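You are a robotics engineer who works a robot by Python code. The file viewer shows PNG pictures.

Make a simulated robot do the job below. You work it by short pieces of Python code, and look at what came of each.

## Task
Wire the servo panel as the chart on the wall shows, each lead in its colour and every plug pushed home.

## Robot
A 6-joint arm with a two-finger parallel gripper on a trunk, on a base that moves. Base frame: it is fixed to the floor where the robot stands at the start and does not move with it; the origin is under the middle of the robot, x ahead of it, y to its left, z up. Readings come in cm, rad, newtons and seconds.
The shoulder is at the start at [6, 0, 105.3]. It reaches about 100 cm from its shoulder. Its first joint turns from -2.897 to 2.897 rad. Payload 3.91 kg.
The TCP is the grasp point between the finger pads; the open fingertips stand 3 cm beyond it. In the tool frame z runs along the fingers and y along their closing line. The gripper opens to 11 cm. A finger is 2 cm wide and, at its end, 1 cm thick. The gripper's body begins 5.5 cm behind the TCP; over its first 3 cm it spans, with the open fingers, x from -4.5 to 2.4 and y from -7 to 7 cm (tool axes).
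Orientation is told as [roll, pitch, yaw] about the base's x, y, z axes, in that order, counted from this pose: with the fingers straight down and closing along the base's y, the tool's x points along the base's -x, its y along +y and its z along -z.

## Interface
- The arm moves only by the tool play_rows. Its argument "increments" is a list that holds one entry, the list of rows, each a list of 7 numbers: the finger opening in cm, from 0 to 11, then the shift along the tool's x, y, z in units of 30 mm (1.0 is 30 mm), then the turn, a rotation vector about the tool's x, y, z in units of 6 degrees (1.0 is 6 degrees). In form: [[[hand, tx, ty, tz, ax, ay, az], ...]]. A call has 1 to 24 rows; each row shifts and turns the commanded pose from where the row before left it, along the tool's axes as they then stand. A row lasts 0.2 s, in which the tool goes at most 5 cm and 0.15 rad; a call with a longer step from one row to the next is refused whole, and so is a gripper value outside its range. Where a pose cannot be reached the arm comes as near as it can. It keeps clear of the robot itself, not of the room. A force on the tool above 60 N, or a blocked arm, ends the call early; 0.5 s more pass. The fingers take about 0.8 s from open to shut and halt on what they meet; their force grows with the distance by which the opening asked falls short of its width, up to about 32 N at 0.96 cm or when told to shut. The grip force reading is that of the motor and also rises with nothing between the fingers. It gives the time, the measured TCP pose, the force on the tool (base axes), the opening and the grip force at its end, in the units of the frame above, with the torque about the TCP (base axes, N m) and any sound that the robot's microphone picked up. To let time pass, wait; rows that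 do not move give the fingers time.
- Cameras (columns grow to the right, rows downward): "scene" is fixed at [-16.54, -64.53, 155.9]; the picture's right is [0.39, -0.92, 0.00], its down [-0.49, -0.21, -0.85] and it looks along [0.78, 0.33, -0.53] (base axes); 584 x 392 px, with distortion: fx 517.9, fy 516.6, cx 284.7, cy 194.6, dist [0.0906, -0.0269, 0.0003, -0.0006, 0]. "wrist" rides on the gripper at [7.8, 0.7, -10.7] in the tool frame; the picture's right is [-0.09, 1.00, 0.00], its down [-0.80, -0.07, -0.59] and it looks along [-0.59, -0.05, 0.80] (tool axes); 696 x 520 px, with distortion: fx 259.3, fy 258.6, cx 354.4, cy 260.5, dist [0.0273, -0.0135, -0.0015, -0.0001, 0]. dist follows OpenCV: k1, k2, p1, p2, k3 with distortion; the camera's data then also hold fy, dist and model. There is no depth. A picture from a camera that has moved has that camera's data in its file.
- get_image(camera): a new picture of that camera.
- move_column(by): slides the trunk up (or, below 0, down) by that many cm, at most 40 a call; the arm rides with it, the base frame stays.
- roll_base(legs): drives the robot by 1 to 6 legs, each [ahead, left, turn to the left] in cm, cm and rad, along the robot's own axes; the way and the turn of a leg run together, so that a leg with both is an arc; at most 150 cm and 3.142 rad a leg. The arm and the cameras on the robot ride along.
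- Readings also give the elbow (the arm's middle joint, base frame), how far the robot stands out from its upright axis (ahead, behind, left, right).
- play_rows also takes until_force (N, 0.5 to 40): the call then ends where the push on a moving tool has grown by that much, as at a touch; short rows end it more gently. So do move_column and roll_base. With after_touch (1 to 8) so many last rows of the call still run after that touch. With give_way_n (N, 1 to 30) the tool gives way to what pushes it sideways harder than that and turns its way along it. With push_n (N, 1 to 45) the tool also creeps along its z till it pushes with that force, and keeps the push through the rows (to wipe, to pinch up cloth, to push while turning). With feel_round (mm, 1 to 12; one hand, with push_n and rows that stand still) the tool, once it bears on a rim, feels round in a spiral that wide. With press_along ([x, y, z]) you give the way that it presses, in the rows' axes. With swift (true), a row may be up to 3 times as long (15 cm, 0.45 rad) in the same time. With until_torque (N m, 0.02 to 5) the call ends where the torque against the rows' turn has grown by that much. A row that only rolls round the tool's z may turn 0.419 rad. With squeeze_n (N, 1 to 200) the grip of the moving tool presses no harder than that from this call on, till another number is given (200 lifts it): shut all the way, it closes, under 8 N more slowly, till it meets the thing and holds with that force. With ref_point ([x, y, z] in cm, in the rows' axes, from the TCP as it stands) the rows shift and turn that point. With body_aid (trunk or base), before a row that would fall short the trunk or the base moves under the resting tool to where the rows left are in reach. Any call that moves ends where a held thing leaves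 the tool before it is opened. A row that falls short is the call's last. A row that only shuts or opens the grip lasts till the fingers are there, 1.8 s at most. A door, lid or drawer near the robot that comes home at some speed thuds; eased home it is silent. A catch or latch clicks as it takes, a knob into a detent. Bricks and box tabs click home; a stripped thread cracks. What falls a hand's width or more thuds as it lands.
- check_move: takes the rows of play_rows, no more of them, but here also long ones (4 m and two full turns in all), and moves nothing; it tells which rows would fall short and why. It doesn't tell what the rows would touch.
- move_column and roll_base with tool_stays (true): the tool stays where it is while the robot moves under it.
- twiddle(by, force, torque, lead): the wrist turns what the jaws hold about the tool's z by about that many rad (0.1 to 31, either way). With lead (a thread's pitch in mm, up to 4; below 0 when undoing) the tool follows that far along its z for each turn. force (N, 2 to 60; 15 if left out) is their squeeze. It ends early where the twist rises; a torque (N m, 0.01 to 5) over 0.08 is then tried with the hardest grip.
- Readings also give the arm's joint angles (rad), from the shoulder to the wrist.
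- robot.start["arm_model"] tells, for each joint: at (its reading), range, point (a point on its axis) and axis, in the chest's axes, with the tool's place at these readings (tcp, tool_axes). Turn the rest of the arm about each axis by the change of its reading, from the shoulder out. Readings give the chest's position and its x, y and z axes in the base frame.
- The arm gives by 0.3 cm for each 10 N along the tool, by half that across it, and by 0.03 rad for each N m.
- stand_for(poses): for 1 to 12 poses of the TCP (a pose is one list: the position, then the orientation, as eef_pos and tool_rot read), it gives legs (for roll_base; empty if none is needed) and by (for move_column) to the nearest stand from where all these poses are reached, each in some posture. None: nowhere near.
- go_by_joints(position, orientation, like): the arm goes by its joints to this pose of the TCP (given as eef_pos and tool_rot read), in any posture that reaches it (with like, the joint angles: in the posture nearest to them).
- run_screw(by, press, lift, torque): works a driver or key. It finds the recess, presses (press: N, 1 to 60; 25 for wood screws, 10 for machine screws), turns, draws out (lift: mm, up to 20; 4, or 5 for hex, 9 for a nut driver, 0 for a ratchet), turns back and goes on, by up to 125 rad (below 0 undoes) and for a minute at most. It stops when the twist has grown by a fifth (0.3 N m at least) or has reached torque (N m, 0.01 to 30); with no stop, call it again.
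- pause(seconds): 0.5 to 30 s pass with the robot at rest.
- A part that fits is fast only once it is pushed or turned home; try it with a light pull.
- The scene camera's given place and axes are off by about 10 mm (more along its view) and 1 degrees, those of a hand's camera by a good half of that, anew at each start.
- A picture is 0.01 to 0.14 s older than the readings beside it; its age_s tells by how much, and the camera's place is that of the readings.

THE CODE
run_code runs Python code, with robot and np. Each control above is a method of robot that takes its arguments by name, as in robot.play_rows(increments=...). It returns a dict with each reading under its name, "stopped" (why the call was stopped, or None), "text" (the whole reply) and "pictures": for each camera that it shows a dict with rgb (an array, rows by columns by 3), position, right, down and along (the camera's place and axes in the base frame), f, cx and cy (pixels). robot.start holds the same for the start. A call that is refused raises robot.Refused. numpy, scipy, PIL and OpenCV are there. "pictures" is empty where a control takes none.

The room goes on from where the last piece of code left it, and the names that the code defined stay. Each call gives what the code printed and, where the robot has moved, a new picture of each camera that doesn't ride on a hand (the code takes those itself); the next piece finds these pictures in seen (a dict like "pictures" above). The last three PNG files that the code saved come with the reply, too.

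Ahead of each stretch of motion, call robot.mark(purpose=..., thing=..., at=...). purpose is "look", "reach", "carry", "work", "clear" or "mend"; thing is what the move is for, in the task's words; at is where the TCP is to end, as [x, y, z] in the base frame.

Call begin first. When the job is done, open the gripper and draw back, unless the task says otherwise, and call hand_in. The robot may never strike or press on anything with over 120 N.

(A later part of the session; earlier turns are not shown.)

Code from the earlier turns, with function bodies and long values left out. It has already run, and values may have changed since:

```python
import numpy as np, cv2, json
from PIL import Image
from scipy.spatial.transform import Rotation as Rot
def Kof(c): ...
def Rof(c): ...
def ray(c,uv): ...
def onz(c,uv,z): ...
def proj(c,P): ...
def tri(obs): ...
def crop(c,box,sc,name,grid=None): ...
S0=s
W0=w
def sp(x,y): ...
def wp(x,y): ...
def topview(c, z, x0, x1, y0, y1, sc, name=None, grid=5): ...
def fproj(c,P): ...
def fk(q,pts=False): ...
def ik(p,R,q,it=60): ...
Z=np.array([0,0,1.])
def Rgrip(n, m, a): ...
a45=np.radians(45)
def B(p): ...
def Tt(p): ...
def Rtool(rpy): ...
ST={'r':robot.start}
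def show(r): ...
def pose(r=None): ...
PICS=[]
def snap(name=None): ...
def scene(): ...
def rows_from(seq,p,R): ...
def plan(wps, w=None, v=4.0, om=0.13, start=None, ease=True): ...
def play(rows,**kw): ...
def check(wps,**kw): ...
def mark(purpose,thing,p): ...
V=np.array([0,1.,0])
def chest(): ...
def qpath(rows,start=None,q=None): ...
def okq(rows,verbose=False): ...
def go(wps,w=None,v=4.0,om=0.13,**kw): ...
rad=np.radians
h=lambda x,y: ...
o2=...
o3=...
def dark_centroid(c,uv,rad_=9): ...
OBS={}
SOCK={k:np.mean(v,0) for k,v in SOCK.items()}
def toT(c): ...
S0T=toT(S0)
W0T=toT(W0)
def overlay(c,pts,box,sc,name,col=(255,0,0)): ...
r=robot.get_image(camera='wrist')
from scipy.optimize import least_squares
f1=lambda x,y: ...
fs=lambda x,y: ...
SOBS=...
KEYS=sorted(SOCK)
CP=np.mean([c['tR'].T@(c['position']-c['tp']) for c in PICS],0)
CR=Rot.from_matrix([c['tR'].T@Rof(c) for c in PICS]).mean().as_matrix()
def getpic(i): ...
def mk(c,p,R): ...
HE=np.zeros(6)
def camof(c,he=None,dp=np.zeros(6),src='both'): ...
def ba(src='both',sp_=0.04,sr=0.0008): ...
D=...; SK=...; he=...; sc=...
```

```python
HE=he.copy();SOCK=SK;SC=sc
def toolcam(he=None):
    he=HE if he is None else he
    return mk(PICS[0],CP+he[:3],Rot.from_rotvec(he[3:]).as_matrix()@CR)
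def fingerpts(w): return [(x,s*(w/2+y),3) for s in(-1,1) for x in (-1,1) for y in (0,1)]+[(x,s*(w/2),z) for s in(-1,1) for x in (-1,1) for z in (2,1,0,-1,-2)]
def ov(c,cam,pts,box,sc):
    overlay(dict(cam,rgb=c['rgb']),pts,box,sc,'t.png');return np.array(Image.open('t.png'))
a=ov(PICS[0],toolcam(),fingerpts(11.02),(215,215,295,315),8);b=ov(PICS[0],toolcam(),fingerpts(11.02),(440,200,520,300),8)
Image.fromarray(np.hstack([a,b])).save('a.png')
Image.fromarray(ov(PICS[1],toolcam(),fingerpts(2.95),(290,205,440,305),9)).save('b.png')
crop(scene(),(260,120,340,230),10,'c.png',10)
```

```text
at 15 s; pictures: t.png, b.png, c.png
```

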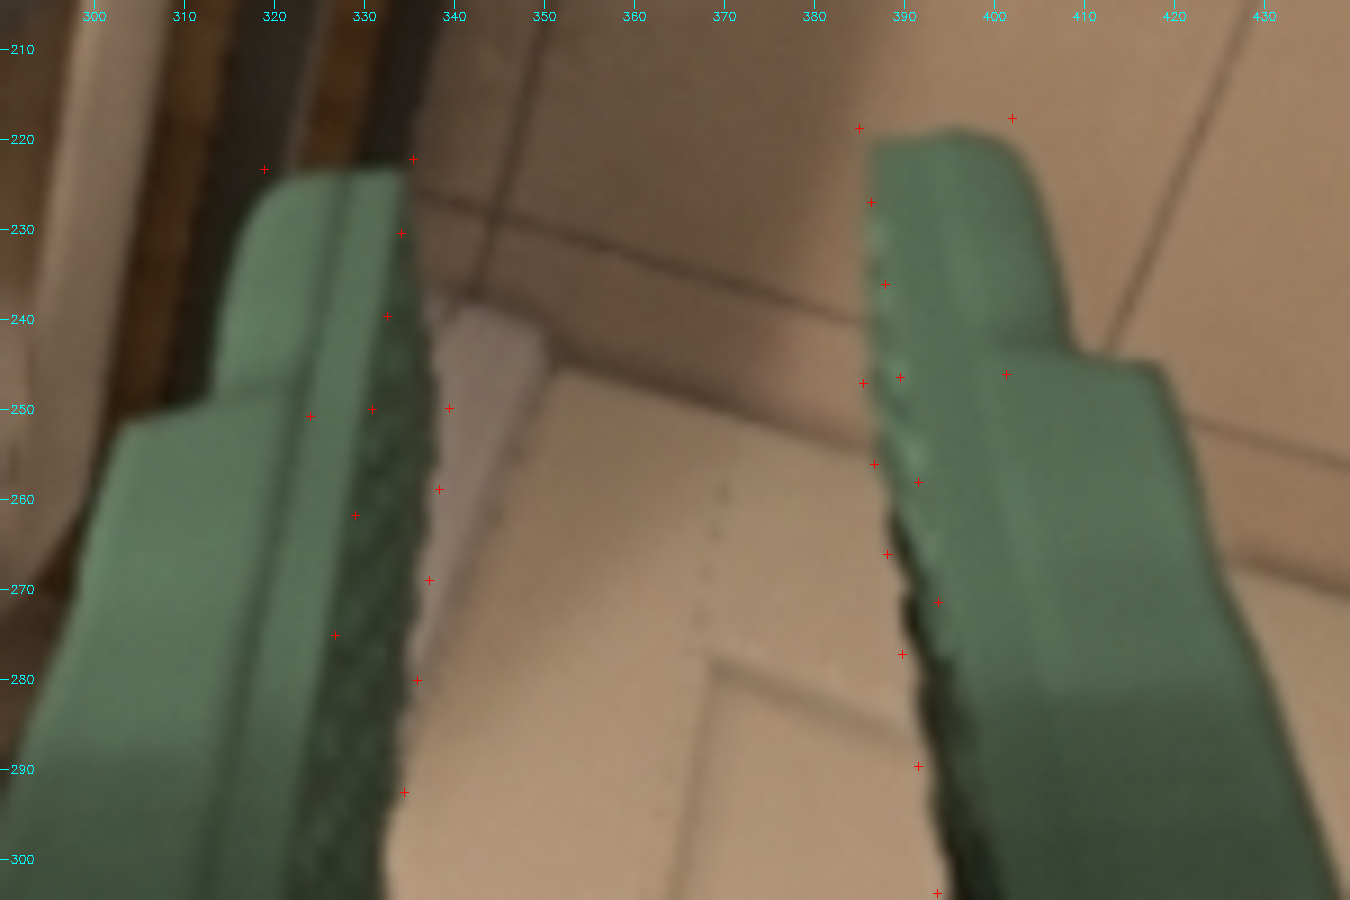

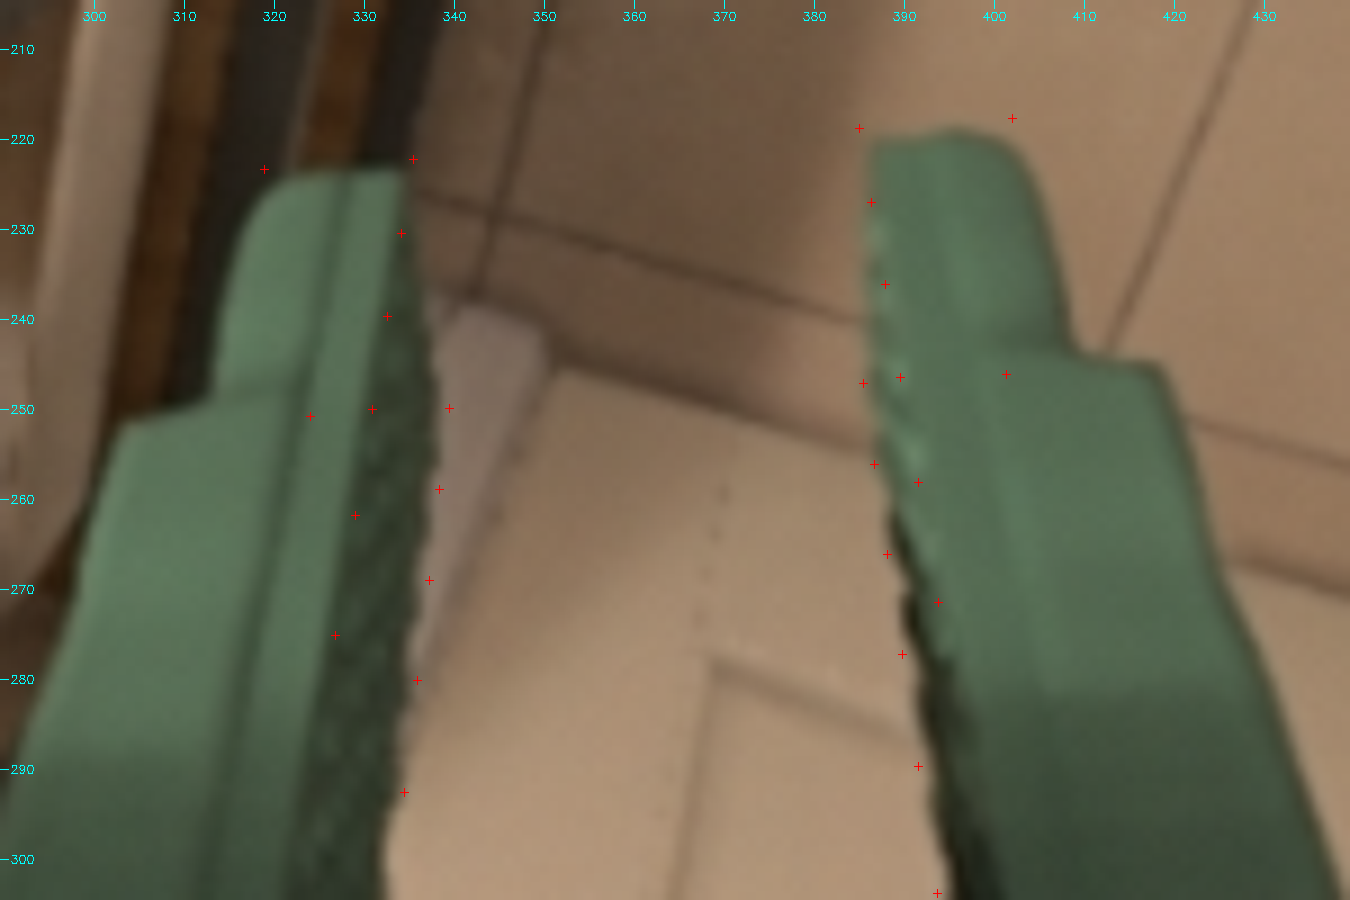

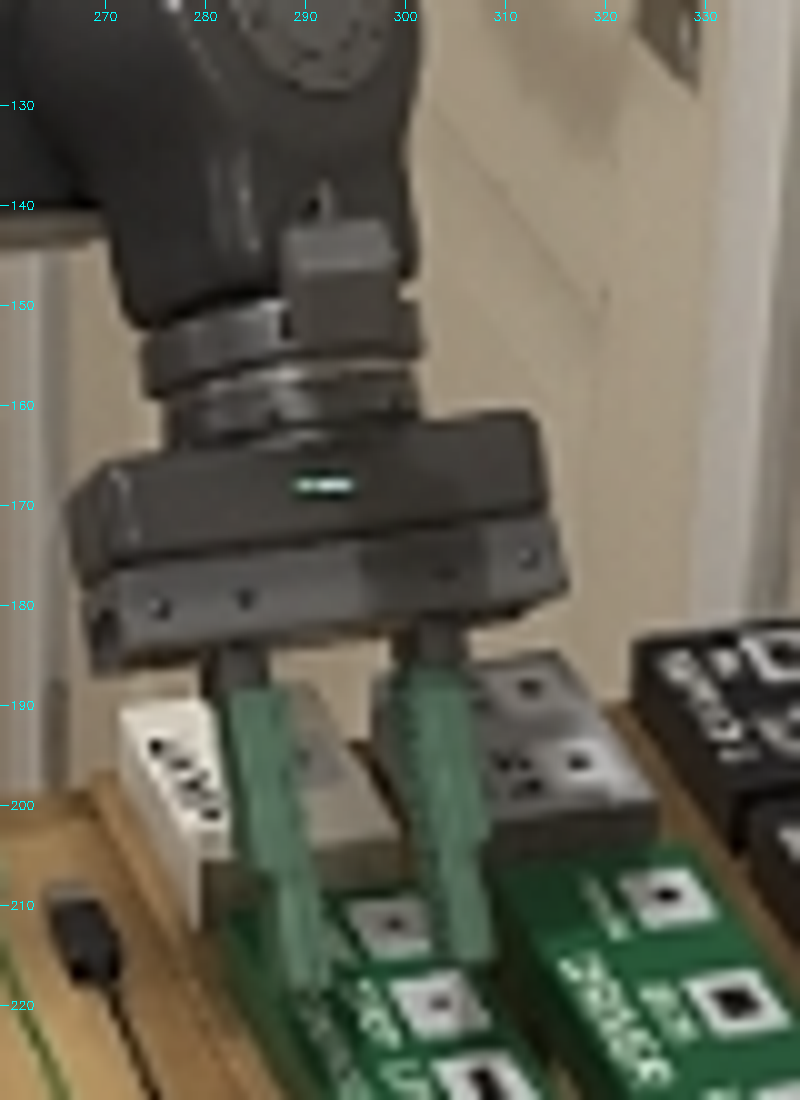

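View /workdir/runs/start0/a.png

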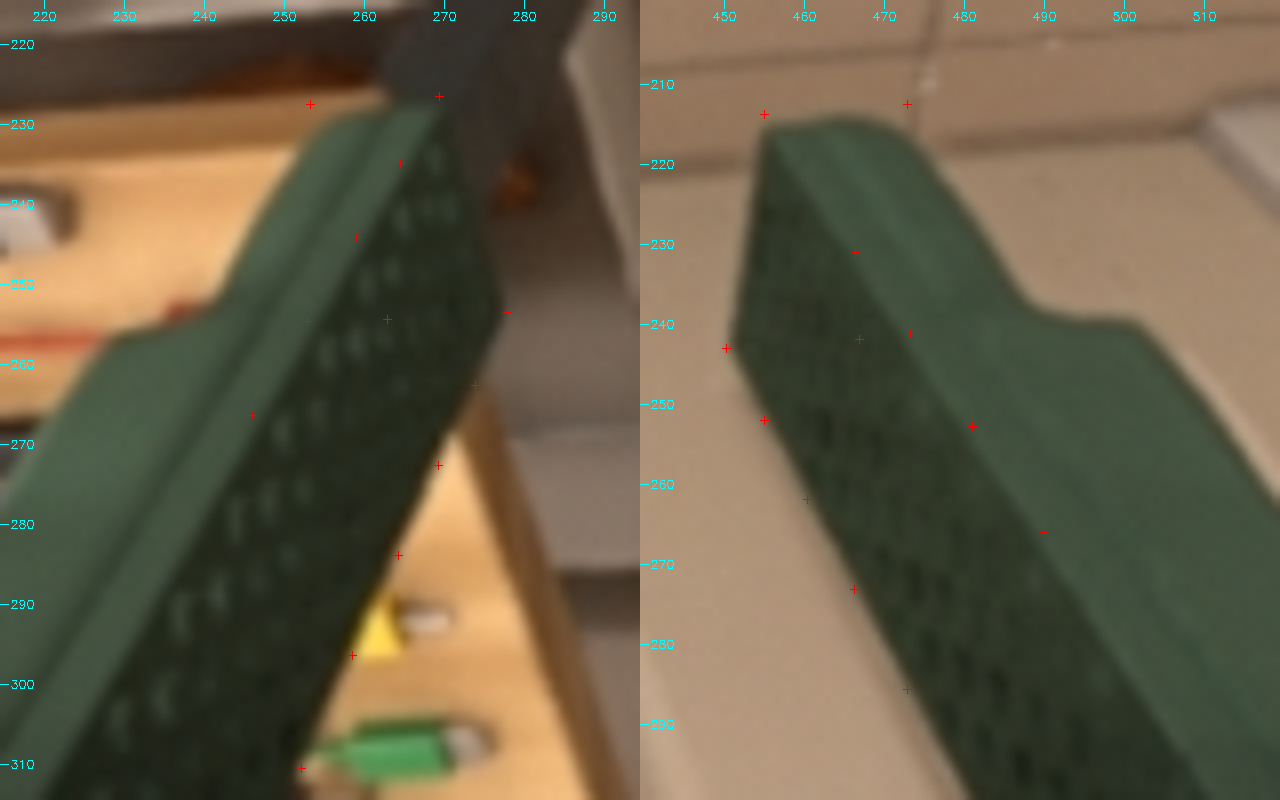

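```python
FOBS=[(11.02,-1,1,(269.0,227.5)),(11.02,1,1,(454.9,215.3)),(11.02,-1,-1,(277.4,253.6)),(11.02,1,-1,(450.9,243.0)),(2.95,-1,1,(334.5,223.2)),(2.95,1,1,(386.4,220.3))]
def ba(src='both',sp_=0.04,sr=0.0008,zfix=None):
    ids=sorted({i for i,k in OBS});n=len(KEYS)
    def un(x): return x[:6],x[6:12],x[12],x[13:15],x[15:15+2*n].reshape(n,2),x[15+2*n:].reshape(-1,6)
    def res(x):
        he,sc,z,fe,P,D=un(x);P3={k:np.r_[P[j],z] for j,k in enumerate(KEYS)};r=[he[:3]/.4,he[3:]/.01,sc[:3]/1.,sc[3:]/.02,fe/.07]
        if zfix: r.append([(z-zfix[0])/zfix[1]])
        r.append(((fproj(toolcam(he),[(sx*(1-fe[1]),sy*(w/2+fe[0]),3-fe[1]) for w,sy,sx,uv in FOBS])-np.array([a[3] for a in FOBS]))/.4).ravel())
        for j,i in enumerate(ids):
            c=camof(getpic(i),he,D[j],src);ks=[k for (ii,k) in OBS if ii==i]
            r+=[((fproj(c,[P3[k] for k in ks])-np.array([OBS[(i,k)] for k in ks]))/(.25 if i>=0 else 1)).ravel(),D[j,:3]/sp_,D[j,3:]/sr]
        c=mk(S0T,S0T['position']+sc[:3],Rot.from_rotvec(sc[3:]).as_matrix()@Rof(S0T))
        r.append(((fproj(c,[P3[k] for k in SOBS])-np.array(list(SOBS.values())))/.25).ravel())
        return np.concatenate(r)
    x0=np.r_[HE,SC,SOCK['BUS'][2],0,0,np.array([SOCK[k][:2] for k in KEYS]).ravel(),np.zeros(6*len(ids))]
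    s=least_squares(res,x0,loss='soft_l1');he,sc,z,fe,P,D=un(s.x)
    sd=np.sqrt(np.diag(np.linalg.inv(s.jac.T@s.jac)))
    print(src,'cost',round(s.cost,1),'n',len(s.fun),'he',he.round(4),'sd',sd[:6].round(4),'z',round(z,3),round(sd[12],3),'fe',fe.round(3))
    return he,sc,{k:np.r_[P[j],z] for j,k in enumerate(KEYS)},dict(zip(ids,D))
HE,SC,SOCK,DD=ba()
def C(i): return camof(PICS[i],HE,DD.get(i%len(PICS),np.zeros(6)))
def SCam(c=None): return mk(c or S0T,S0T['position']+SC[:3],Rot.from_rotvec(SC[3:]).as_matrix()@Rof(S0T))
g2=lambda x,y:(430+x/5-.5,120+y/5-.5)
g3=lambda x,y:(370+x/4-.5,y/4-.5)
pts={'L5 back a':[(2,g2(75,338)),(1,f1(1022,924))],'L5 front b':[(2,g2(158,495)),(1,f1(1101,910))],'L5 front a':[(2,g2(76,496)),(1,f1(1091,938))],
'L3 front b':[(2,g2(766,452)),(1,f1(1105,684))],'L3 front a':[(2,g2(675,456)),(1,f1(1092,714))],'L3 tip a':[(2,g2(677,532)),(1,f1(1131,724))],'L3 tip b':[(2,g2(757,528)),(1,f1(1141,697))],'L3 back a':[(2,g2(678,288)),(1,f1(1017,695))],
'red front b':[(2,g2(1222,712)),(1,f1(1253,517))],'red back b':[(2,g2(1228,548)),(1,f1(1170,496))],'red back a':[(2,g2(1131,550)),(1,f1(1158,530))]}
for k,o in pts.items():
    P,e=tri([(C(i),uv) for i,uv in o]);print(k,P.round(2),e)
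```

```text
both cost 15.4 n 170 he [ 0.4625 -0.1236 -0.3392  0.0177  0.0074 -0.0042] sd [0.0573 0.0272 0.0771 0.0015 0.0016 0.0013] z 83.391 0.097 fe [0.075 0.033]
L5 back a [68.36 54.44 81.05] [array([-0.2,  0.4]), array([-0.2, -0.1])]
L5 front b [67.04 57.   80.66] [array([-0.6,  1.2]), array([-0.6, -0.3])]
L5 front a [68.32 56.84 80.8 ] [array([-0.,  0.]), array([-0., -0.])]
L3 front b [58.   57.02 80.74] [array([-1. ,  1.5]), array([-0.8, -0.4])]
L3 front a [59.24 56.82 80.77] [array([ 0.5, -0.8]), array([0.4, 0.2])]
L3 tip a [59.19 58.04 80.74] [array([ 0.1, -0.1]), array([0., 0.])]
L3 tip b [58.09 58.19 80.72] [array([-1.1,  1.6]), array([-0.8, -0.4])]
L3 back a [59.31 54.33 80.82] [array([ 0.2, -0.3]), array([0.2, 0.1])]
red front b [51.08 61.45 80.74] [array([-0.7,  0.8]), array([-0.5, -0.3])]
red back b [51.18 58.93 80.76] [array([-1. ,  1.2]), array([-0.7, -0.3])]
red back a [52.41 58.73 80.66] [array([ 0.6, -0.8]), array([0.5, 0.2])]
at 15 s; pictures: none, as the robot has not moved
```

```python
from scipy.ndimage import map_coordinates, gaussian_filter
# plug frame: origin at the body's front face centre, x=nose, y=wide, z=top face
def boxes(dm):
    L,W,H,Ln,Wn,Hn=dm;return [(np.array([-L,-W/2,-H/2]),np.array([0,W/2,H/2])),(np.array([0,-Wn/2,-Hn/2]),np.array([Ln,Wn/2,Hn/2]))]
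import itertools
def edge_samples(n=6):
    out=[]
    for b in (0,1):
        for ax in range(3):
            o=[i for i in range(3) if i!=ax]
            for s in itertools.product((0,1),repeat=2):
                if b==1 and ax!=0 and s[0]==0: continue
                for t in np.linspace(.18,.82,n if (ax==0 and b==0) else 4):
                    f=np.zeros(3);f[ax]=t;f[o[0]]=s[0];f[o[1]]=s[1];out.append((b,ax,f))
    return out
ES=edge_samples()
EB=np.array([e[0] for e in ES]);EA=np.array([e[1] for e in ES]);EF=np.array([e[2] for e in ES])
def epts(dm):
    bx=boxes(dm);lo=np.array([bx[b][0] for b in EB]);hi=np.array([bx[b][1] for b in EB]);return lo+(hi-lo)*EF
def hit(o,P,lo,hi,eps=0.03):
    d=P-o
    with np.errstate(divide='ignore',invalid='ignore'):
        t0=(lo+eps-o)/d;t1=(hi-eps-o)/d
    tn=np.minimum(t0,t1).max(1);tf=np.maximum(t0,t1).min(1)
    return (tn<tf)&(tn<1)&(tf>0)
def visible(c,p,R,dm,round_=False):
    o=R.T@(c['position']-p);P=epts(dm);vis=np.ones(len(P),bool)
    for lo,hi in boxes(dm): vis&=~hit(o,P,lo,hi,0.004)
    vis&=~hit(o,P,np.array([-dm[0]-1.0,-.35,-.35]),np.array([-dm[0],.35,.35]),0)
    if round_: vis&=(EB==0)
    if 'tp2' in c:
        Pw=P@R.T+p;Pt=(Pw-c['tp2'])@c['tR2'];ot=c['tR2'].T@(c['position']-c['tp2']);w=c['w']/2
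        for s in (-1,1):
            for (z0,z1,th) in ((0.4,3.05,1.1),(-5.5,0.5,1.6)):
                ys=sorted([s*(w+0.05),s*(w+th)]);vis&=~hit(ot,Pt,np.array([-1.05,ys[0],z0]),np.array([1.05,ys[1],z1]),0)
        vis&=~hit(ot,Pt,np.array([-4.5,-7,-14]),np.array([2.4,7,-5.4]),0)
    return vis
def match(c,p,R,dm,rng,round_=False,mask=None):
    vis=visible(c,p,R,dm,round_)
    if mask is not None: vis&=mask
    P=epts(dm);T=np.eye(3)[EA]
    a=fproj(c,P@R.T+p);b=fproj(c,(P+.01*T)@R.T+p);t=b-a;t/=np.linalg.norm(t,axis=1)[:,None]+1e-9;nrm=np.stack([-t[:,1],t[:,0]],1)
    s=np.arange(-rng-.5,rng+.51,.25);img=np.sqrt(c['rgb'].astype(float)+10)
    prof=0
    for k in(-1,0,1):
        q=a[:,None]+nrm[:,None]*s[None,:,None]+k*t[:,None]
        prof=prof+np.stack([map_coordinates(img[...,ch],[q[...,1],q[...,0]],order=1,mode='nearest') for ch in range(3)],-1)/3
    g=np.linalg.norm(prof[:,4:]-prof[:,:-4],axis=2);ss=s[2:-2]
    g=gaussian_filter(g,(0,1.5),mode='nearest');j=(g*np.exp(-ss**2/(2*(rng*1.2)**2))).argmax(1)
    j2=np.array([max(0,jj-3)+g[i,max(0,jj-3):jj+4].argmax() for i,jj in enumerate(j)])
    st=g[np.arange(len(j)),j2];ok=vis&(j2>0)&(j2<len(ss)-1)&(st>0.5)&(a[:,0]>2)&(a[:,1]>2)&(a[:,0]<img.shape[1]-3)&(a[:,1]<img.shape[0]-3)
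    return ok,a+nrm*ss[j2][:,None],nrm,np.minimum(st/2,1)
def fitplug(cams,p,R,dm,free='uvy',sig=None,fitdm=False,round_=False,rngs=(3,2,1.5,1.5),mask=None,verbose=True):
    # free: u v z = shifts in the table frame, y = yaw about z, p = pitch, r = roll of the plug
    p=np.array(p,float);dm=np.array(dm,float);idx=['uvzypr'.index(ch) for ch in free]
    def ap(x):
        y=np.zeros(6);y[idx]=x[:len(idx)]
        return p+y[:3],Rot.from_rotvec([0,0,y[3]]).as_matrix()@R@Rot.from_rotvec([y[5],y[4],0]).as_matrix(),(dm+x[len(idx):] if fitdm else dm)
    x=np.zeros(len(idx)+(6 if fitdm else 0))
    for rng in rngs:
        M=[match(c,*ap(x),rng,round_,mask) for c in cams]
        def res(x):
            pp,RR,d=ap(x);P=epts(d)@RR.T+pp
            return np.concatenate([(((fproj(c,P)-m[1])*m[2]).sum(1)*m[3])[m[0]]/.4 for c,m in zip(cams,M)]+[x[:len(idx)]/np.array([1,1,.5,.5,.3,.3])[idx],x[len(idx):]/.3])
        s=least_squares(res,x,loss='cauchy');x=s.x
    pp,RR,d=ap(x)
    if verbose:
        sd=np.sqrt(np.diag(np.linalg.inv(s.jac.T@s.jac)))
        print('plug',pp.round(2),'nose',RR[:,0].round(3),'wide',RR[:,1].round(3),'n',len(s.fun),'mad',round(np.median(np.abs(s.fun))*.4,2),'sd',sd.round(3),('dims '+str(d.round(2))) if fitdm else '')
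    return pp,RR,d
def drawplug(c,p,R,dm,half=40,sc=8,extra=None):
    cen=fproj(c,p+R[:,0]*(dm[3]-dm[0])/2)[0];box=[int(cen[0]-half),int(cen[1]-half),int(cen[0]-half)+2*half,int(cen[1]-half)+2*half]
    a=np.array(Image.fromarray(c['rgb']).crop(box).resize((2*half*sc,2*half*sc),Image.BICUBIC))
    a=(255*(a/255.)**0.75).astype(np.uint8)
    vis=visible(c,p,R,dm)
    for uv in fproj(c,epts(dm)[vis]@R.T+p): cv2.circle(a,(int((uv[0]-box[0]+.5)*sc),int((uv[1]-box[1]+.5)*sc)),2,(0,255,255),-1)
    if extra is not None:
        for uv in fproj(c,extra): cv2.drawMarker(a,(int((uv[0]-box[0]+.5)*sc),int((uv[1]-box[1]+.5)*sc)),(255,0,255),cv2.MARKER_CROSS,8,1)
    return a
def Rplug(n,m=Z):
    n=np.array(n,float);n/=np.linalg.norm(n);y=np.cross(m,n);y/=np.linalg.norm(y);return np.array([n,y,np.cross(n,y)]).T
def save(ims,name): Image.fromarray(np.hstack(ims)).save(name)
DMB=[2.5,1.3,1.15,1.25,1.12,.85]
p,R,d=fitplug([C(1),C(2)],[58.62,56.9,80.2],Rplug(V),DMB,'uvzy',fitdm=True)
save([drawplug(C(i),p,R,d) for i in (1,2)],'a.png')
p=onz(C(3),g3(606,143),80.75)-Z*.57
p,R,d=fitplug([C(1),C(3)],p,Rplug(-V),DMB,'uvzy',fitdm=True)
save([drawplug(C(i),p,R,d) for i in (1,3)],'b.png')
p=onz(C(3),g3(146,194),80.75)-Z*.57
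p,R,d=fitplug([C(1),C(3)],p,Rplug(-V),DMB,'uvzy',fitdm=True)
save([drawplug(C(i),p,R,d) for i in (1,3)],'c.png')
```

```text
plug [58.7  56.94 80.27] nose [-0.002  1.     0.   ] wide [-1.    -0.002  0.   ] n 97 mad 0.19 sd [0.015 0.013 0.023 0.008 0.025 0.021 0.029 0.022 0.026 0.036] dims [2.42 1.34 1.41 1.12 1.18 1.14]
plug [58.69 28.1  80.52] nose [ 0.005 -1.     0.   ] wide [1.    0.005 0.   ] n 116 mad 0.14 sd [0.011 0.02  0.021 0.008 0.027 0.018 0.039 0.046 0.034 0.054] dims [2.42 1.33 0.94 1.22 1.18 0.76]
plug [67.64 28.07 80.55] nose [ 0.002 -1.     0.   ] wide [1.    0.002 0.   ] n 107 mad 0.24 sd [0.012 0.032 0.031 0.009 0.031 0.026 0.055 0.058 0.036 0.114] dims [2.42 1.29 0.85 1.19 1.05 0.56]
at 15 s; pictures: a.png, b.png, c.png
```

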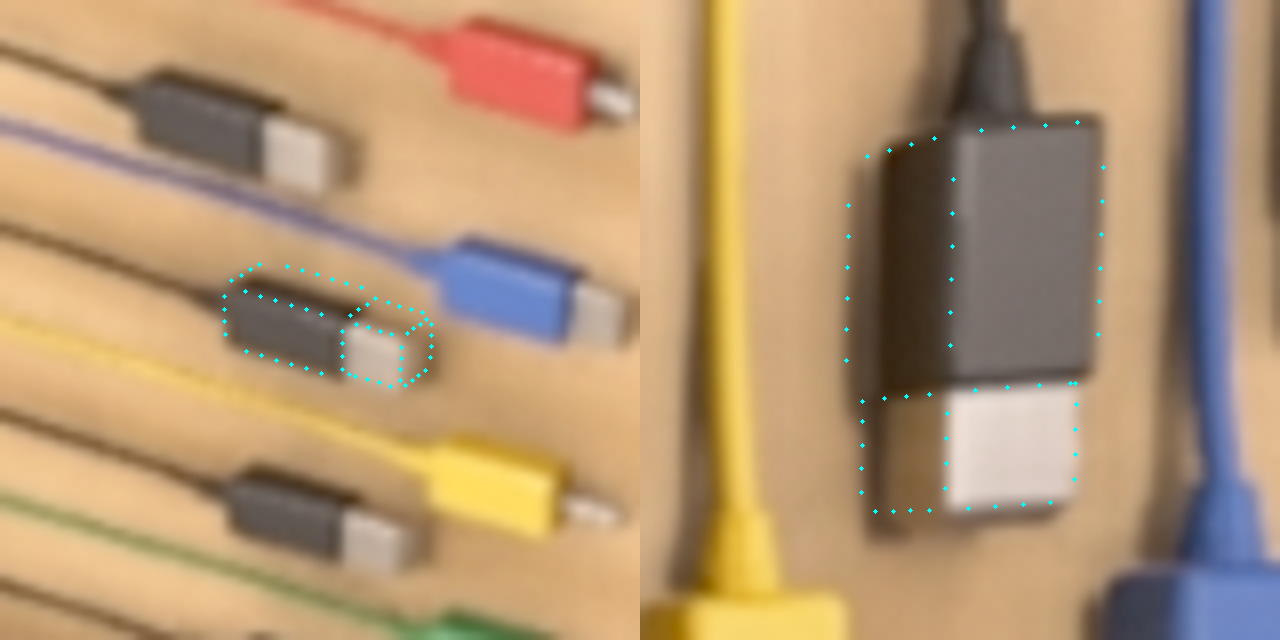

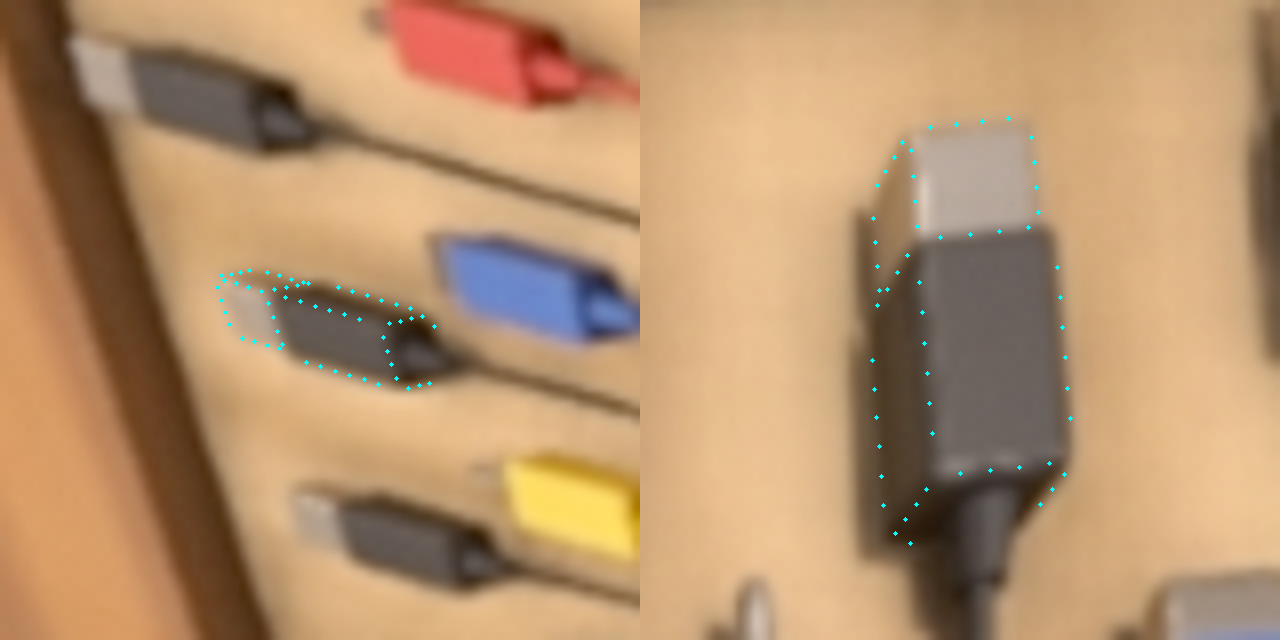

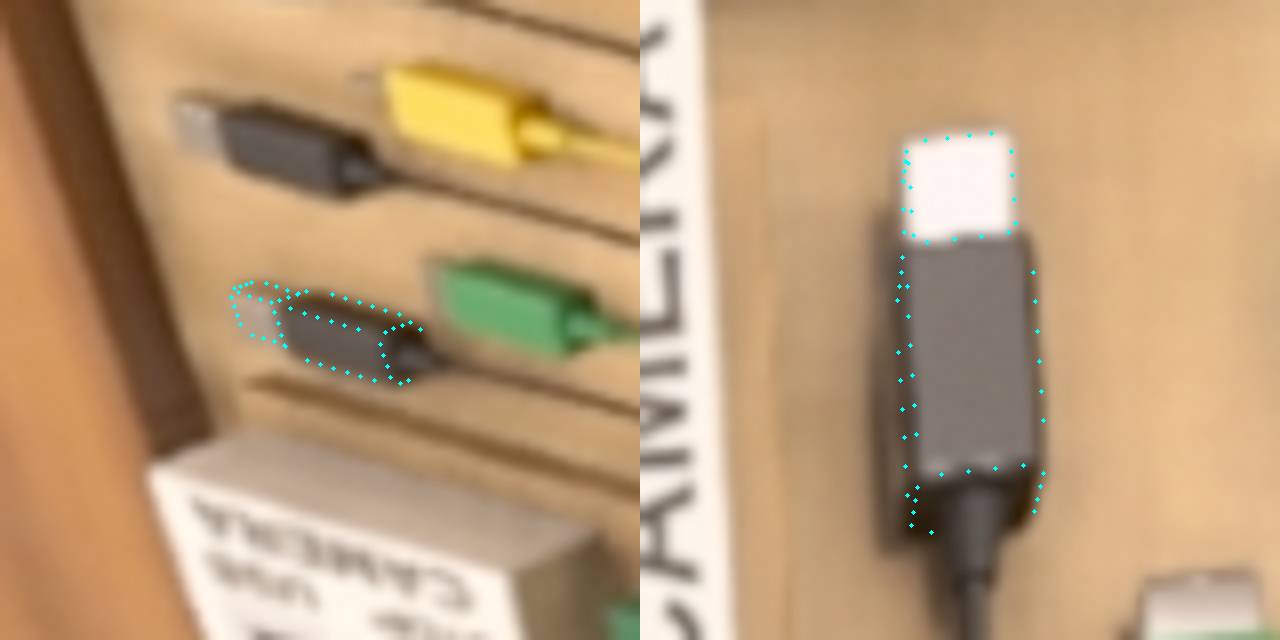

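```python
DMB=[2.42,1.35,1.0,1.2,1.17,.8];ZT=79.98;ZM=83.39
for n,uv in {'camFR':h(746,22),'camFL':h(757,236),'camBR':h(599,38),'ctlFR':h(761,299),'ctlBR':h(614,312),'S4BR':h(243,83),'S4FR':h(362,67),'penFR':h(556,44),'penBR':h(417,59),'drvFR':h(571,316),'drvBR':h(429,325)}.items(): print(n,onz(C(3),uv,ZM).round(2))
for n,uv in {'ctlFL':h(843,300),'lampFR':h(847,369),'lampFL':h(855,590),'supFR':h(645,385),'drvFL':h(640,316),'S1FL':h(460,611)}.items(): print(n,onz(C(2),uv,ZM).round(2))
print('plate',onz(C(3),h(772,200),ZT+.4).round(2),'wall',onz(C(3),h(287,30),ZT).round(2),'board',onz(C(3),h(322,52),ZT+1.5).round(2))
def grasp_pose(p,Rp,a=a45,clear=0.12,front=0.25,H=1.0):
    n,m=Rp[:,0],Rp[:,2];R=Rgrip(n,m,a)
    # fingertip's lower corner 'clear' over the plug's underside, its upper corner 'front' behind the body's face
    tip=p+n*(-front-np.sin(a))+m*(-H/2+clear+np.cos(a))
    return tip-3*R[:,2],R
p5,R5,_=fitplug([C(3)],[67.64,28.07,ZT+.5],Rplug(-V),DMB,'uvy')
g,Rg=grasp_pose(p5,R5);print(g)
mark('reach','black lead',g)
r=go([((68.6,36,88),Rgrip(-V,Z,rad(47))),(g+[-.1,0.6,3.8],Rg)],w=2.1,v=3.5)
c=snap('a.png')
p5,R5,_=fitplug([C(-1)],p5,R5,DMB,'uvy')
save([drawplug(C(-1),p5,R5,DMB,50,8)],'b.png')
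```

```text
camFR [70.36 27.02 83.39]
camFL [70.41 35.01 83.39]
camBR [75.88 26.97 83.39]
ctlFR [70.4  37.34 83.39]
ctlBR [75.87 37.36 83.39]
S4BR [90.19 27.03 83.39]
S4FR [85.23 27.   83.39]
penFR [77.53 27.   83.39]
penBR [83.   26.95 83.39]
drvFR [77.5  37.38 83.39]
drvBR [82.99 37.3  83.39]
ctlFL [70.52 52.14 83.39]
lampFR [70.46 54.45 83.39]
lampFL [70.45 62.32 83.39]
supFR [77.56 54.46 83.39]
drvFL [77.55 52.1  83.39]
S1FL [85.29 62.37 83.39]
plate [69.52 31.78 80.38] wall [91.32 21.32 79.98] board [88.39 24.19 81.48]
plug [67.6  28.09 80.48] nose [-0.034 -0.999  0.   ] wide [ 0.999 -0.034  0.   ] n 51 mad 0.28 sd [0.013 0.016 0.009] 
[67.70898529 31.16695568 82.92842712]
t 17.0 stop: None | tcp [67.58 31.89 86.62] F [-0.1 -1.   0.9] M [-0.01 -0.02  0.  ] w 2.09 gf 0.0 q [-0.14, 0.648, 0.0, 1.325, -0.791, 1.393, -1.171]
   > joints allow a turn about the tool's z of: [4.189, -1.745]
plug [67.63 28.03 80.48] nose [ 0.009 -1.     0.   ] wide [1.    0.009 0.   ] n 46 mad 0.35 sd [0.013 0.017 0.01 ]
at 17 s; pictures: scene, a.png, b.png
```

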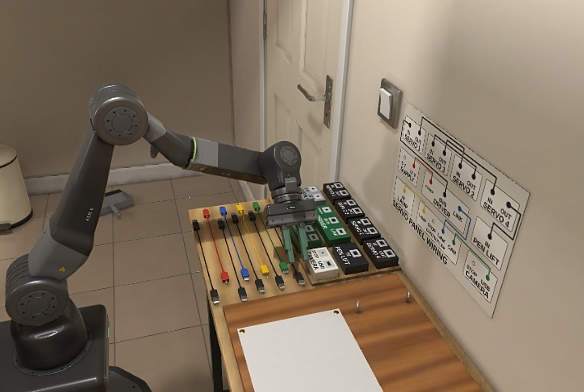

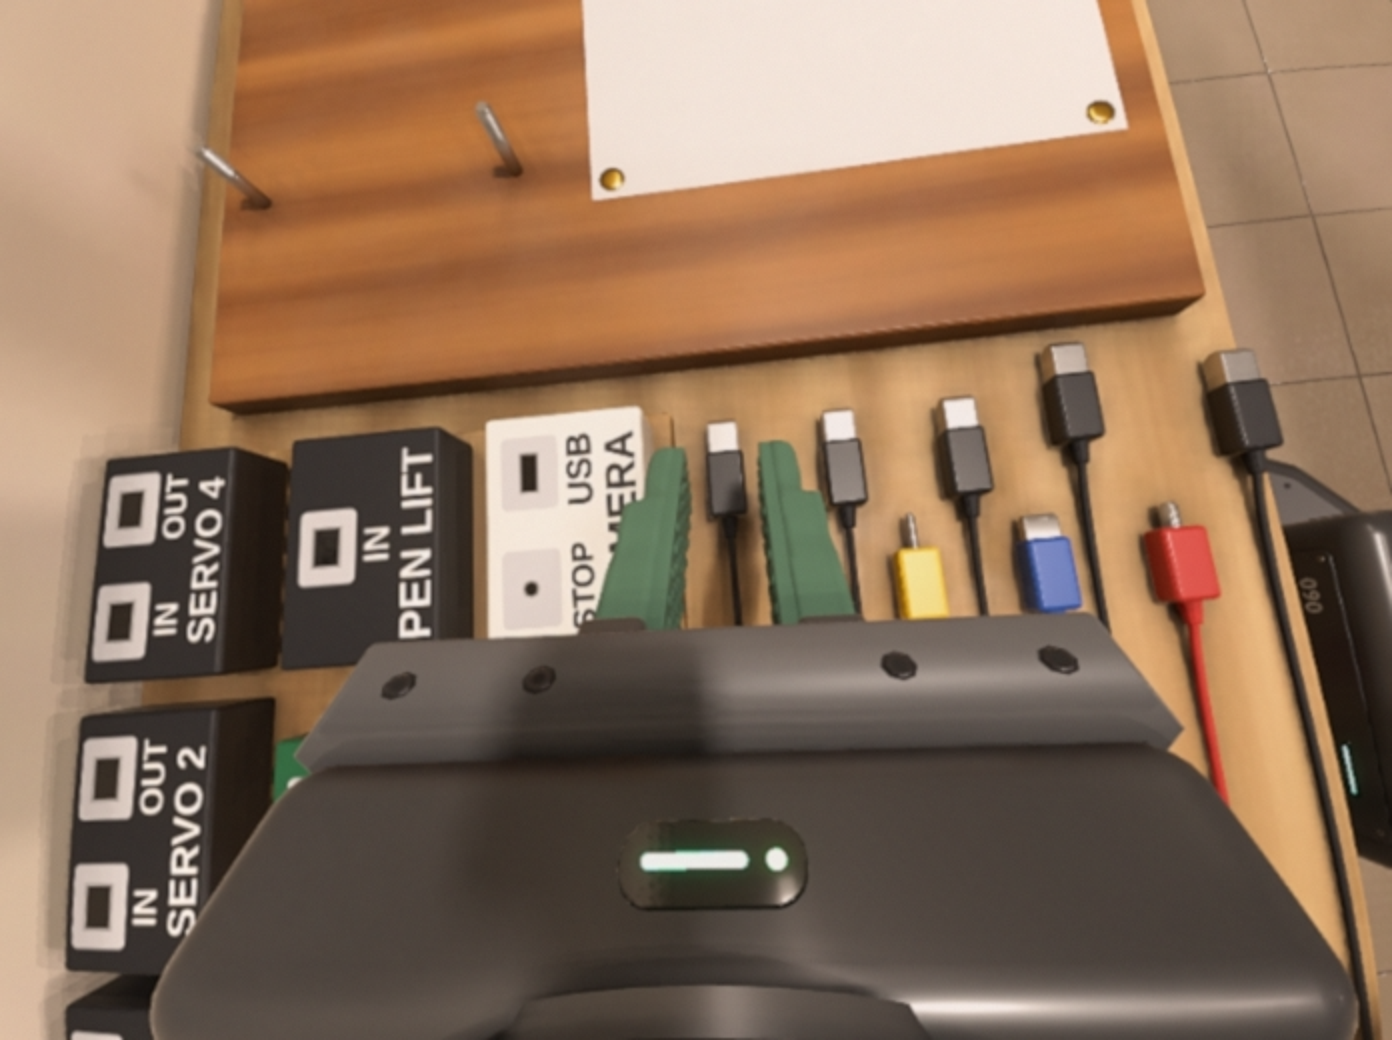

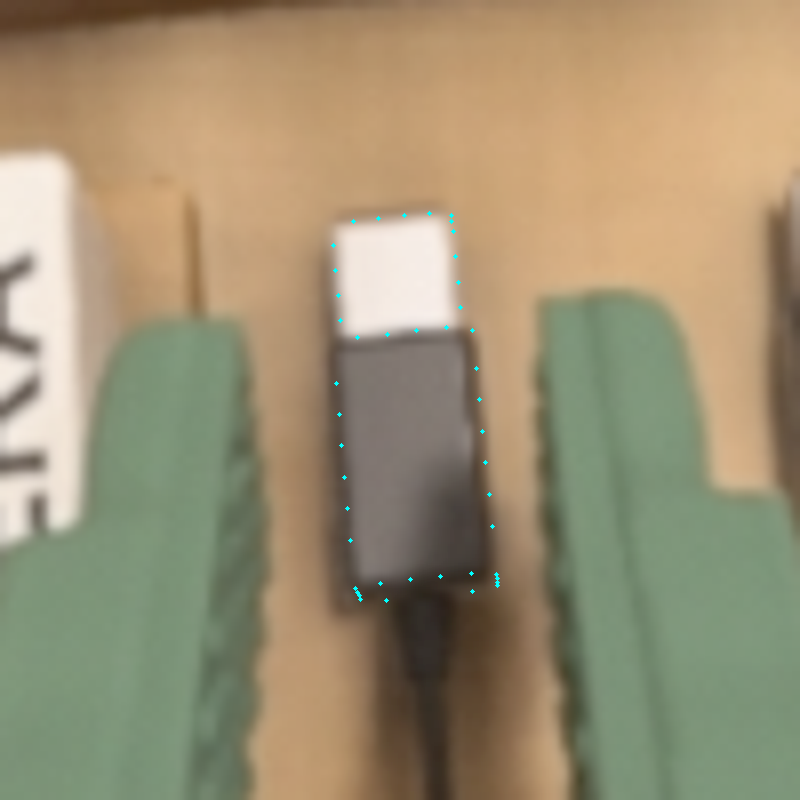

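```python
c=C(-1)
print('plate',onz(c,h(673,430),ZT+.4).round(2),'pins',onz(c,h(512,172),ZT+1.5).round(1),onz(c,h(260,204),ZT+1.5).round(1))
def addobs(i,keys=None,tol=2.5):
    i=i%len(PICS);c=C(i);n=0
    for k in keys or KEYS:
        uv=fproj(c,SOCK[k])[0]
        if not(12<uv[0]<684 and 10<uv[1]<510): continue
        if keys is None and uv[1]>305: continue
        q=dark_centroid(c,uv)
        if q is not None and np.linalg.norm(q-uv)<tol: OBS[(i,k)]=q;n+=1;print(k,(q-uv).round(2),end='; ')
    print()
addobs(-1,['USB','KSTOP','PEN','S4O','S4I','S2O','S2I'])
HE,SC,SOCK,DD=ba();ZM=SOCK['BUS'][2]
DMB=[2.4,1.3,1.0,1.2,1.15,.8]
p5,R5,_=fitplug([C(-1),C(3),C(1)],p5,R5,DMB,'uvzy')
p5,R5,_=fitplug([C(-1)],[p5[0],p5[1],ZT+.5],R5,DMB,'uvy')
g,Rg=grasp_pose(p5,R5);g=g+[-.08,0,0];print(g)
r=go([(g+[0,0,1.3],Rg)],w=1.8,v=2)
r=go([(g+[0,0,-.2],Rg)],v=.3,until_force=3)
c=snap('a.png')
```

```text
plate [69.61 26.79 80.38] pins [75.5 15.3 81.5] [86.7 15.2 81.5]
USB [ 0.49 -0.42]; KSTOP [ 0.48 -0.64]; PEN [ 1.   -0.56]; S4O [ 1.38 -0.62]; S4I [ 1.42 -0.97]; S2O [ 1.45 -1.35]; S2I [ 1.4  -1.51]; 
both cost 16.6 n 190 he [ 0.479  -0.1192 -0.3482  0.0176  0.007  -0.0037] sd [0.054  0.0244 0.0729 0.0012 0.0014 0.0012] z 83.37 0.096 fe [0.08  0.031]
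plug [67.63 28.05 80.45] nose [ 0.011 -1.     0.   ] wide [1.    0.011 0.   ] n 139 mad 0.26 sd [0.009 0.017 0.023 0.007] 
plug [67.64 28.04 80.48] nose [ 0.018 -1.     0.   ] wide [1.    0.018 0.   ] n 45 mad 0.27 sd [0.013 0.014 0.01 ] 
[67.50018713 31.11855077 82.92842712]
t 18.1 stop: None | tcp [67.64 31.08 84.2 ] F [-0.   1.1  0. ] M [-0.03 -0.01 -0.03] w 1.79 gf 0.0 q [-0.124, 0.656, 0.0, 1.388, -0.82, 1.302, -1.169]
   > joints allow a turn about the tool's z of: [4.189, -1.745]
t 19.6 stop: None | tcp [67.47 31.2  82.77] F [ 0.2 -1.1  0.5] M [-0.03 -0.01  0.02] w 1.77 gf 0.1 q [-0.124, 0.67, 0.0, 1.41, -0.827, 1.278, -1.14]
   > joints allow a turn about the tool's z of: [4.014, -1.745]
at 20 s; pictures: scene, a.png
```

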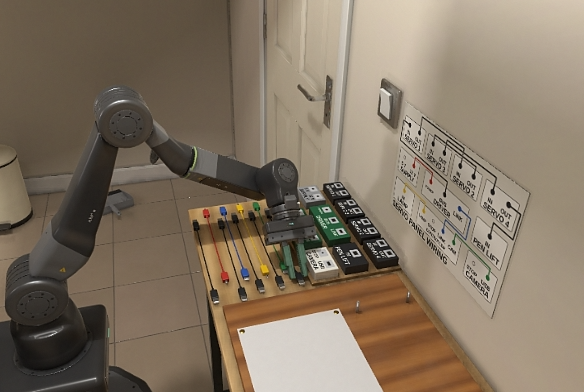

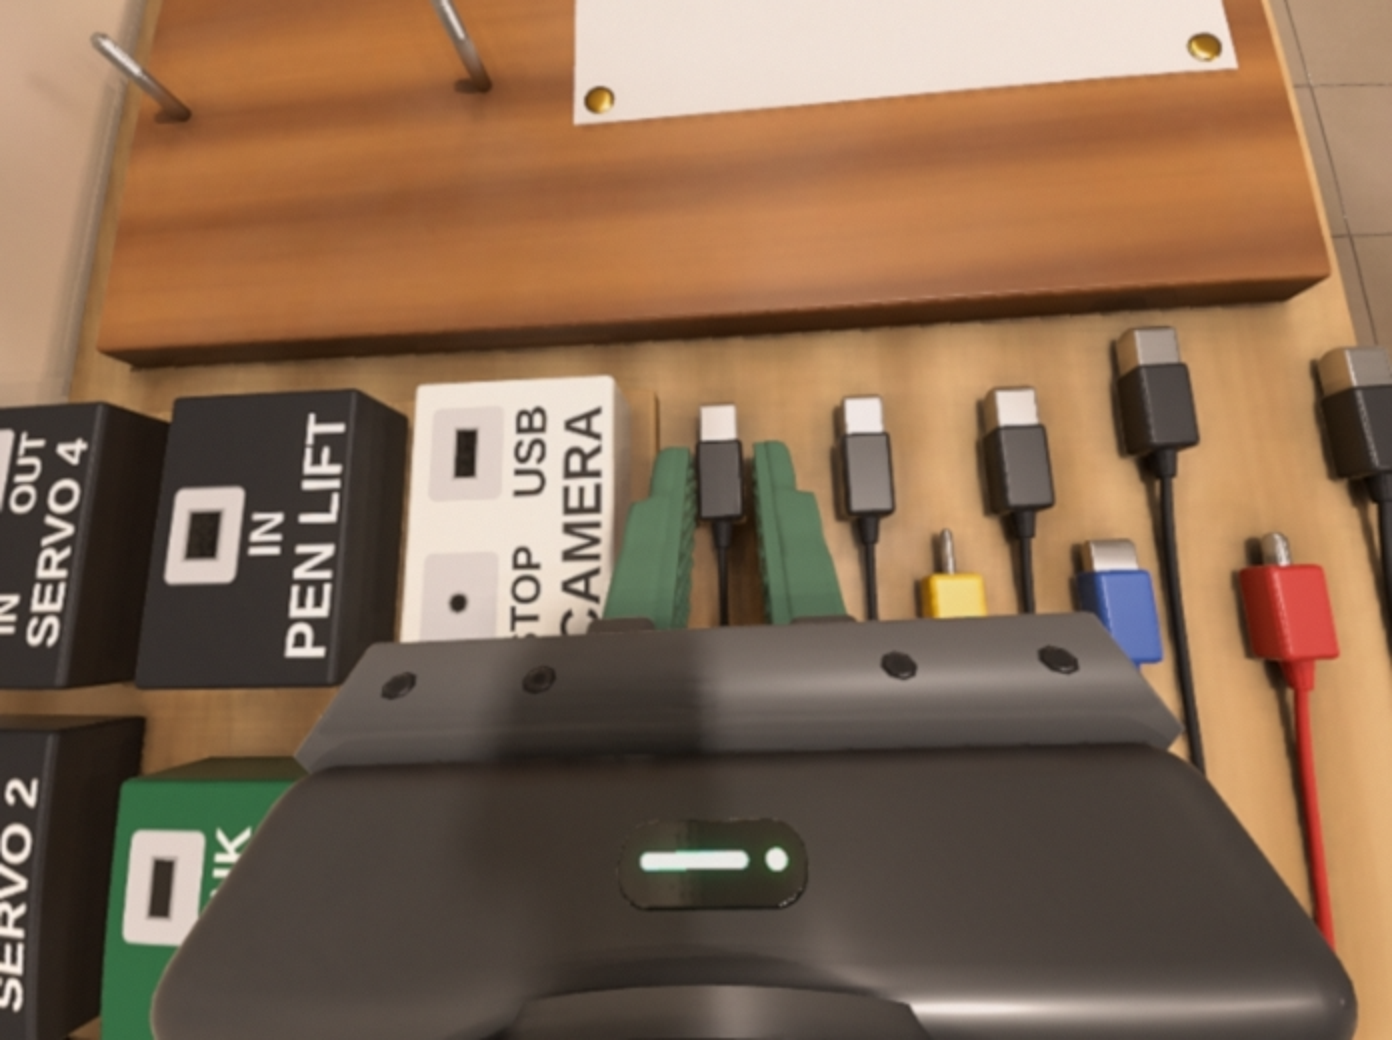

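```python
addobs(-1,['USB','KSTOP','PEN','DLINK'])
HE,SC,SOCK,DD=ba();ZM=SOCK['BUS'][2]
p5,R5,_=fitplug([C(-1),C(-2),C(3),C(1)],p5,R5,DMB,'uvzy')
ZT=79.95
r=play([[0,0,0,0,0,0,0]])
c=snap()
p5b,R5b,_=fitplug([C(-1)],[p5[0]-.1,p5[1],ZT+.5],R5,DMB,'uvy')
save([drawplug(C(-2),p5,R5,DMB,40,8),drawplug(C(-1),p5b,R5b,DMB,40,8)],'b.png')
cc=C(-1);print(cc['tR2'].T@(p5b-cc['tp2']),(cc['tR2'].T@R5b).round(3))
```

```text
USB [0.87 1.13]; KSTOP [0.85 0.97]; PEN [1.52 0.74]; DLINK [1.27 0.26]; 
both cost 17.9 n 204 he [ 0.4778 -0.1214 -0.3342  0.0173  0.0066 -0.0034] sd [0.0533 0.0238 0.0728 0.0011 0.0012 0.0011] z 83.348 0.094 fe [0.077 0.031]
plug [67.63 28.06 80.4 ] nose [ 0.021 -1.     0.   ] wide [1.    0.021 0.   ] n 183 mad 0.26 sd [0.006 0.012 0.02  0.005] 
t 20.3 stop: None | tcp [67.49 31.23 82.76] F [ 2.  -0.9  2.2] M [-0.05 -0.08  0.01] w 1.37 gf 31.8 q [-0.126, 0.67, 0.0, 1.41, -0.829, 1.278, -1.138]
   > mean force: [0.09, -0.92, 1.99]
   > joints allow a turn about the tool's z of: [4.014, -1.745]
plug [67.47 28.1  80.45] nose [ 0.044 -0.999  0.   ] wide [0.999 0.044 0.   ] n 39 mad 0.26 sd [0.01  0.011 0.011] 
[0.51264511 0.04975249 3.8516138 ] [[ 0.704 -0.017  0.71 ]
 [-0.026 -1.     0.001]
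 [ 0.71  -0.02  -0.704]]
at 20 s; pictures: scene, b.png
```

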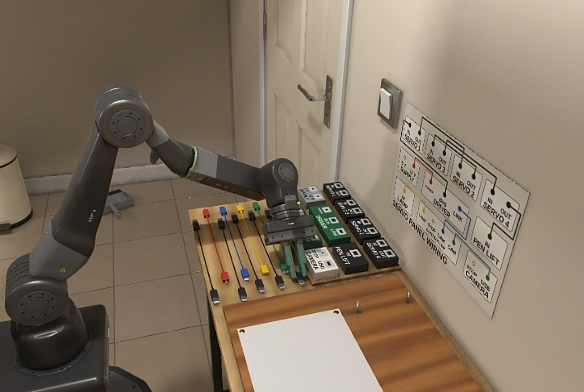

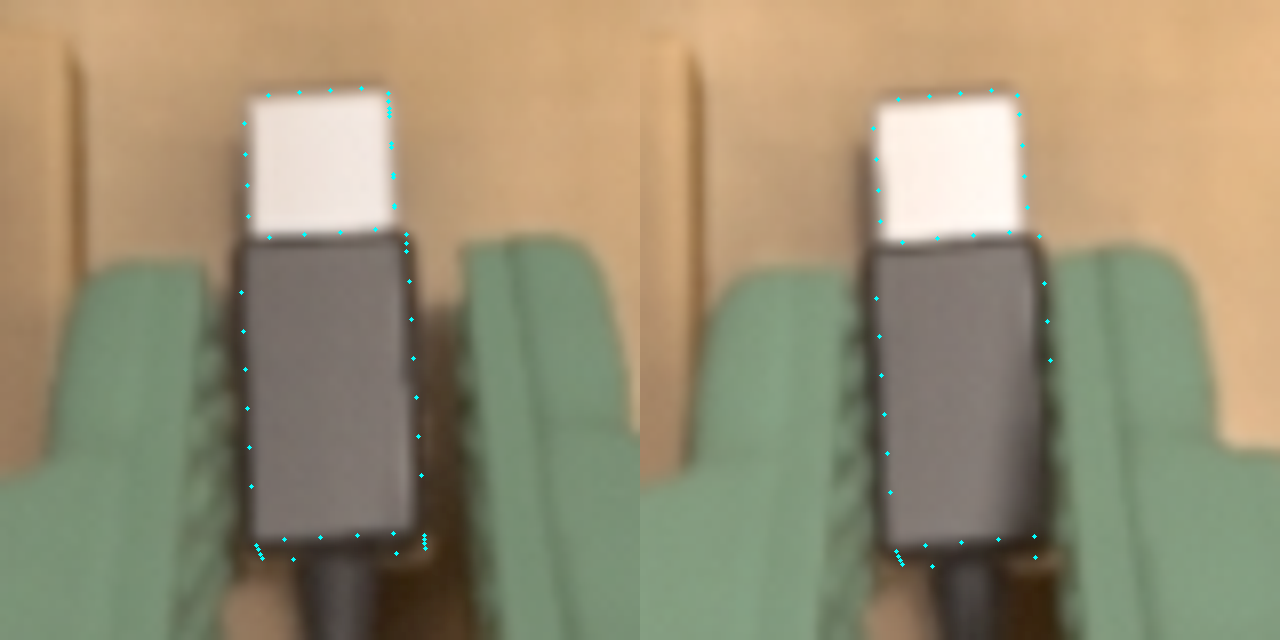

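```python
def sethold(p,Rp,c):
    ph=c['tR2'].T@(p-c['tp2']);n=c['tR2'].T@Rp[:,0];a=np.arctan2(n[0],n[2])
    ST['ph']=np.array([ph[0],0,ph[2]]);ST['a']=a;print('hold',ph.round(2),np.degrees(a).round(1))
sethold(p5b,R5b,C(-1))
def tcp_for(p,n,m):
    # TCP pose that puts the held plug's body face at p with nose n and top face m
    R=Rgrip(n,m,ST['a']);return np.array(p,float)-R@ST['ph'],R
def held(c=None):
    p,R=(c['tp2'],c['tR2']) if c else pose();a=ST['a']
    n=R@np.array([np.sin(a),0,np.cos(a)]);m=R@np.array([np.cos(a),0,-np.sin(a)])
    return p+R@ST['ph'],Rplug(n,m)
def nm(yaw,pitch):
    # nose heading (deg, 0 = +u) and its dip below level
    y,p=rad(yaw),rad(pitch);d=np.array([np.cos(y),np.sin(y),0])
    return d*np.cos(p)-Z*np.sin(p),d*np.sin(p)+Z*np.cos(p)
wps=[tcp_for((67.4,28.6,84),*nm(-90,3)),tcp_for((72,34,91),*nm(-125,40))]
mark('carry','black lead',wps[-1][0])
r=go(wps,v=3)
c=snap('a.png')
def scrop(name,box=(190,120,420,320),sc=6): c=scene();crop(c,box,sc,name,20);return SCam(c)
sc_=scrop('b.png')
```

```text
hold [0.51 0.05 3.85] 44.8
t 22.9 stop: None | tcp [72.45 34.62 94.9 ] F [0.4 0.2 0.1] M [-0.05 -0.03  0.01] w 1.37 gf 31.7 q [0.012, 0.714, 0.0, 0.695, -0.068, 1.777, -1.005]
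   > joints allow a turn about the tool's z of: [4.014, -1.92]
at 23 s; pictures: scene, a.png, b.png
```

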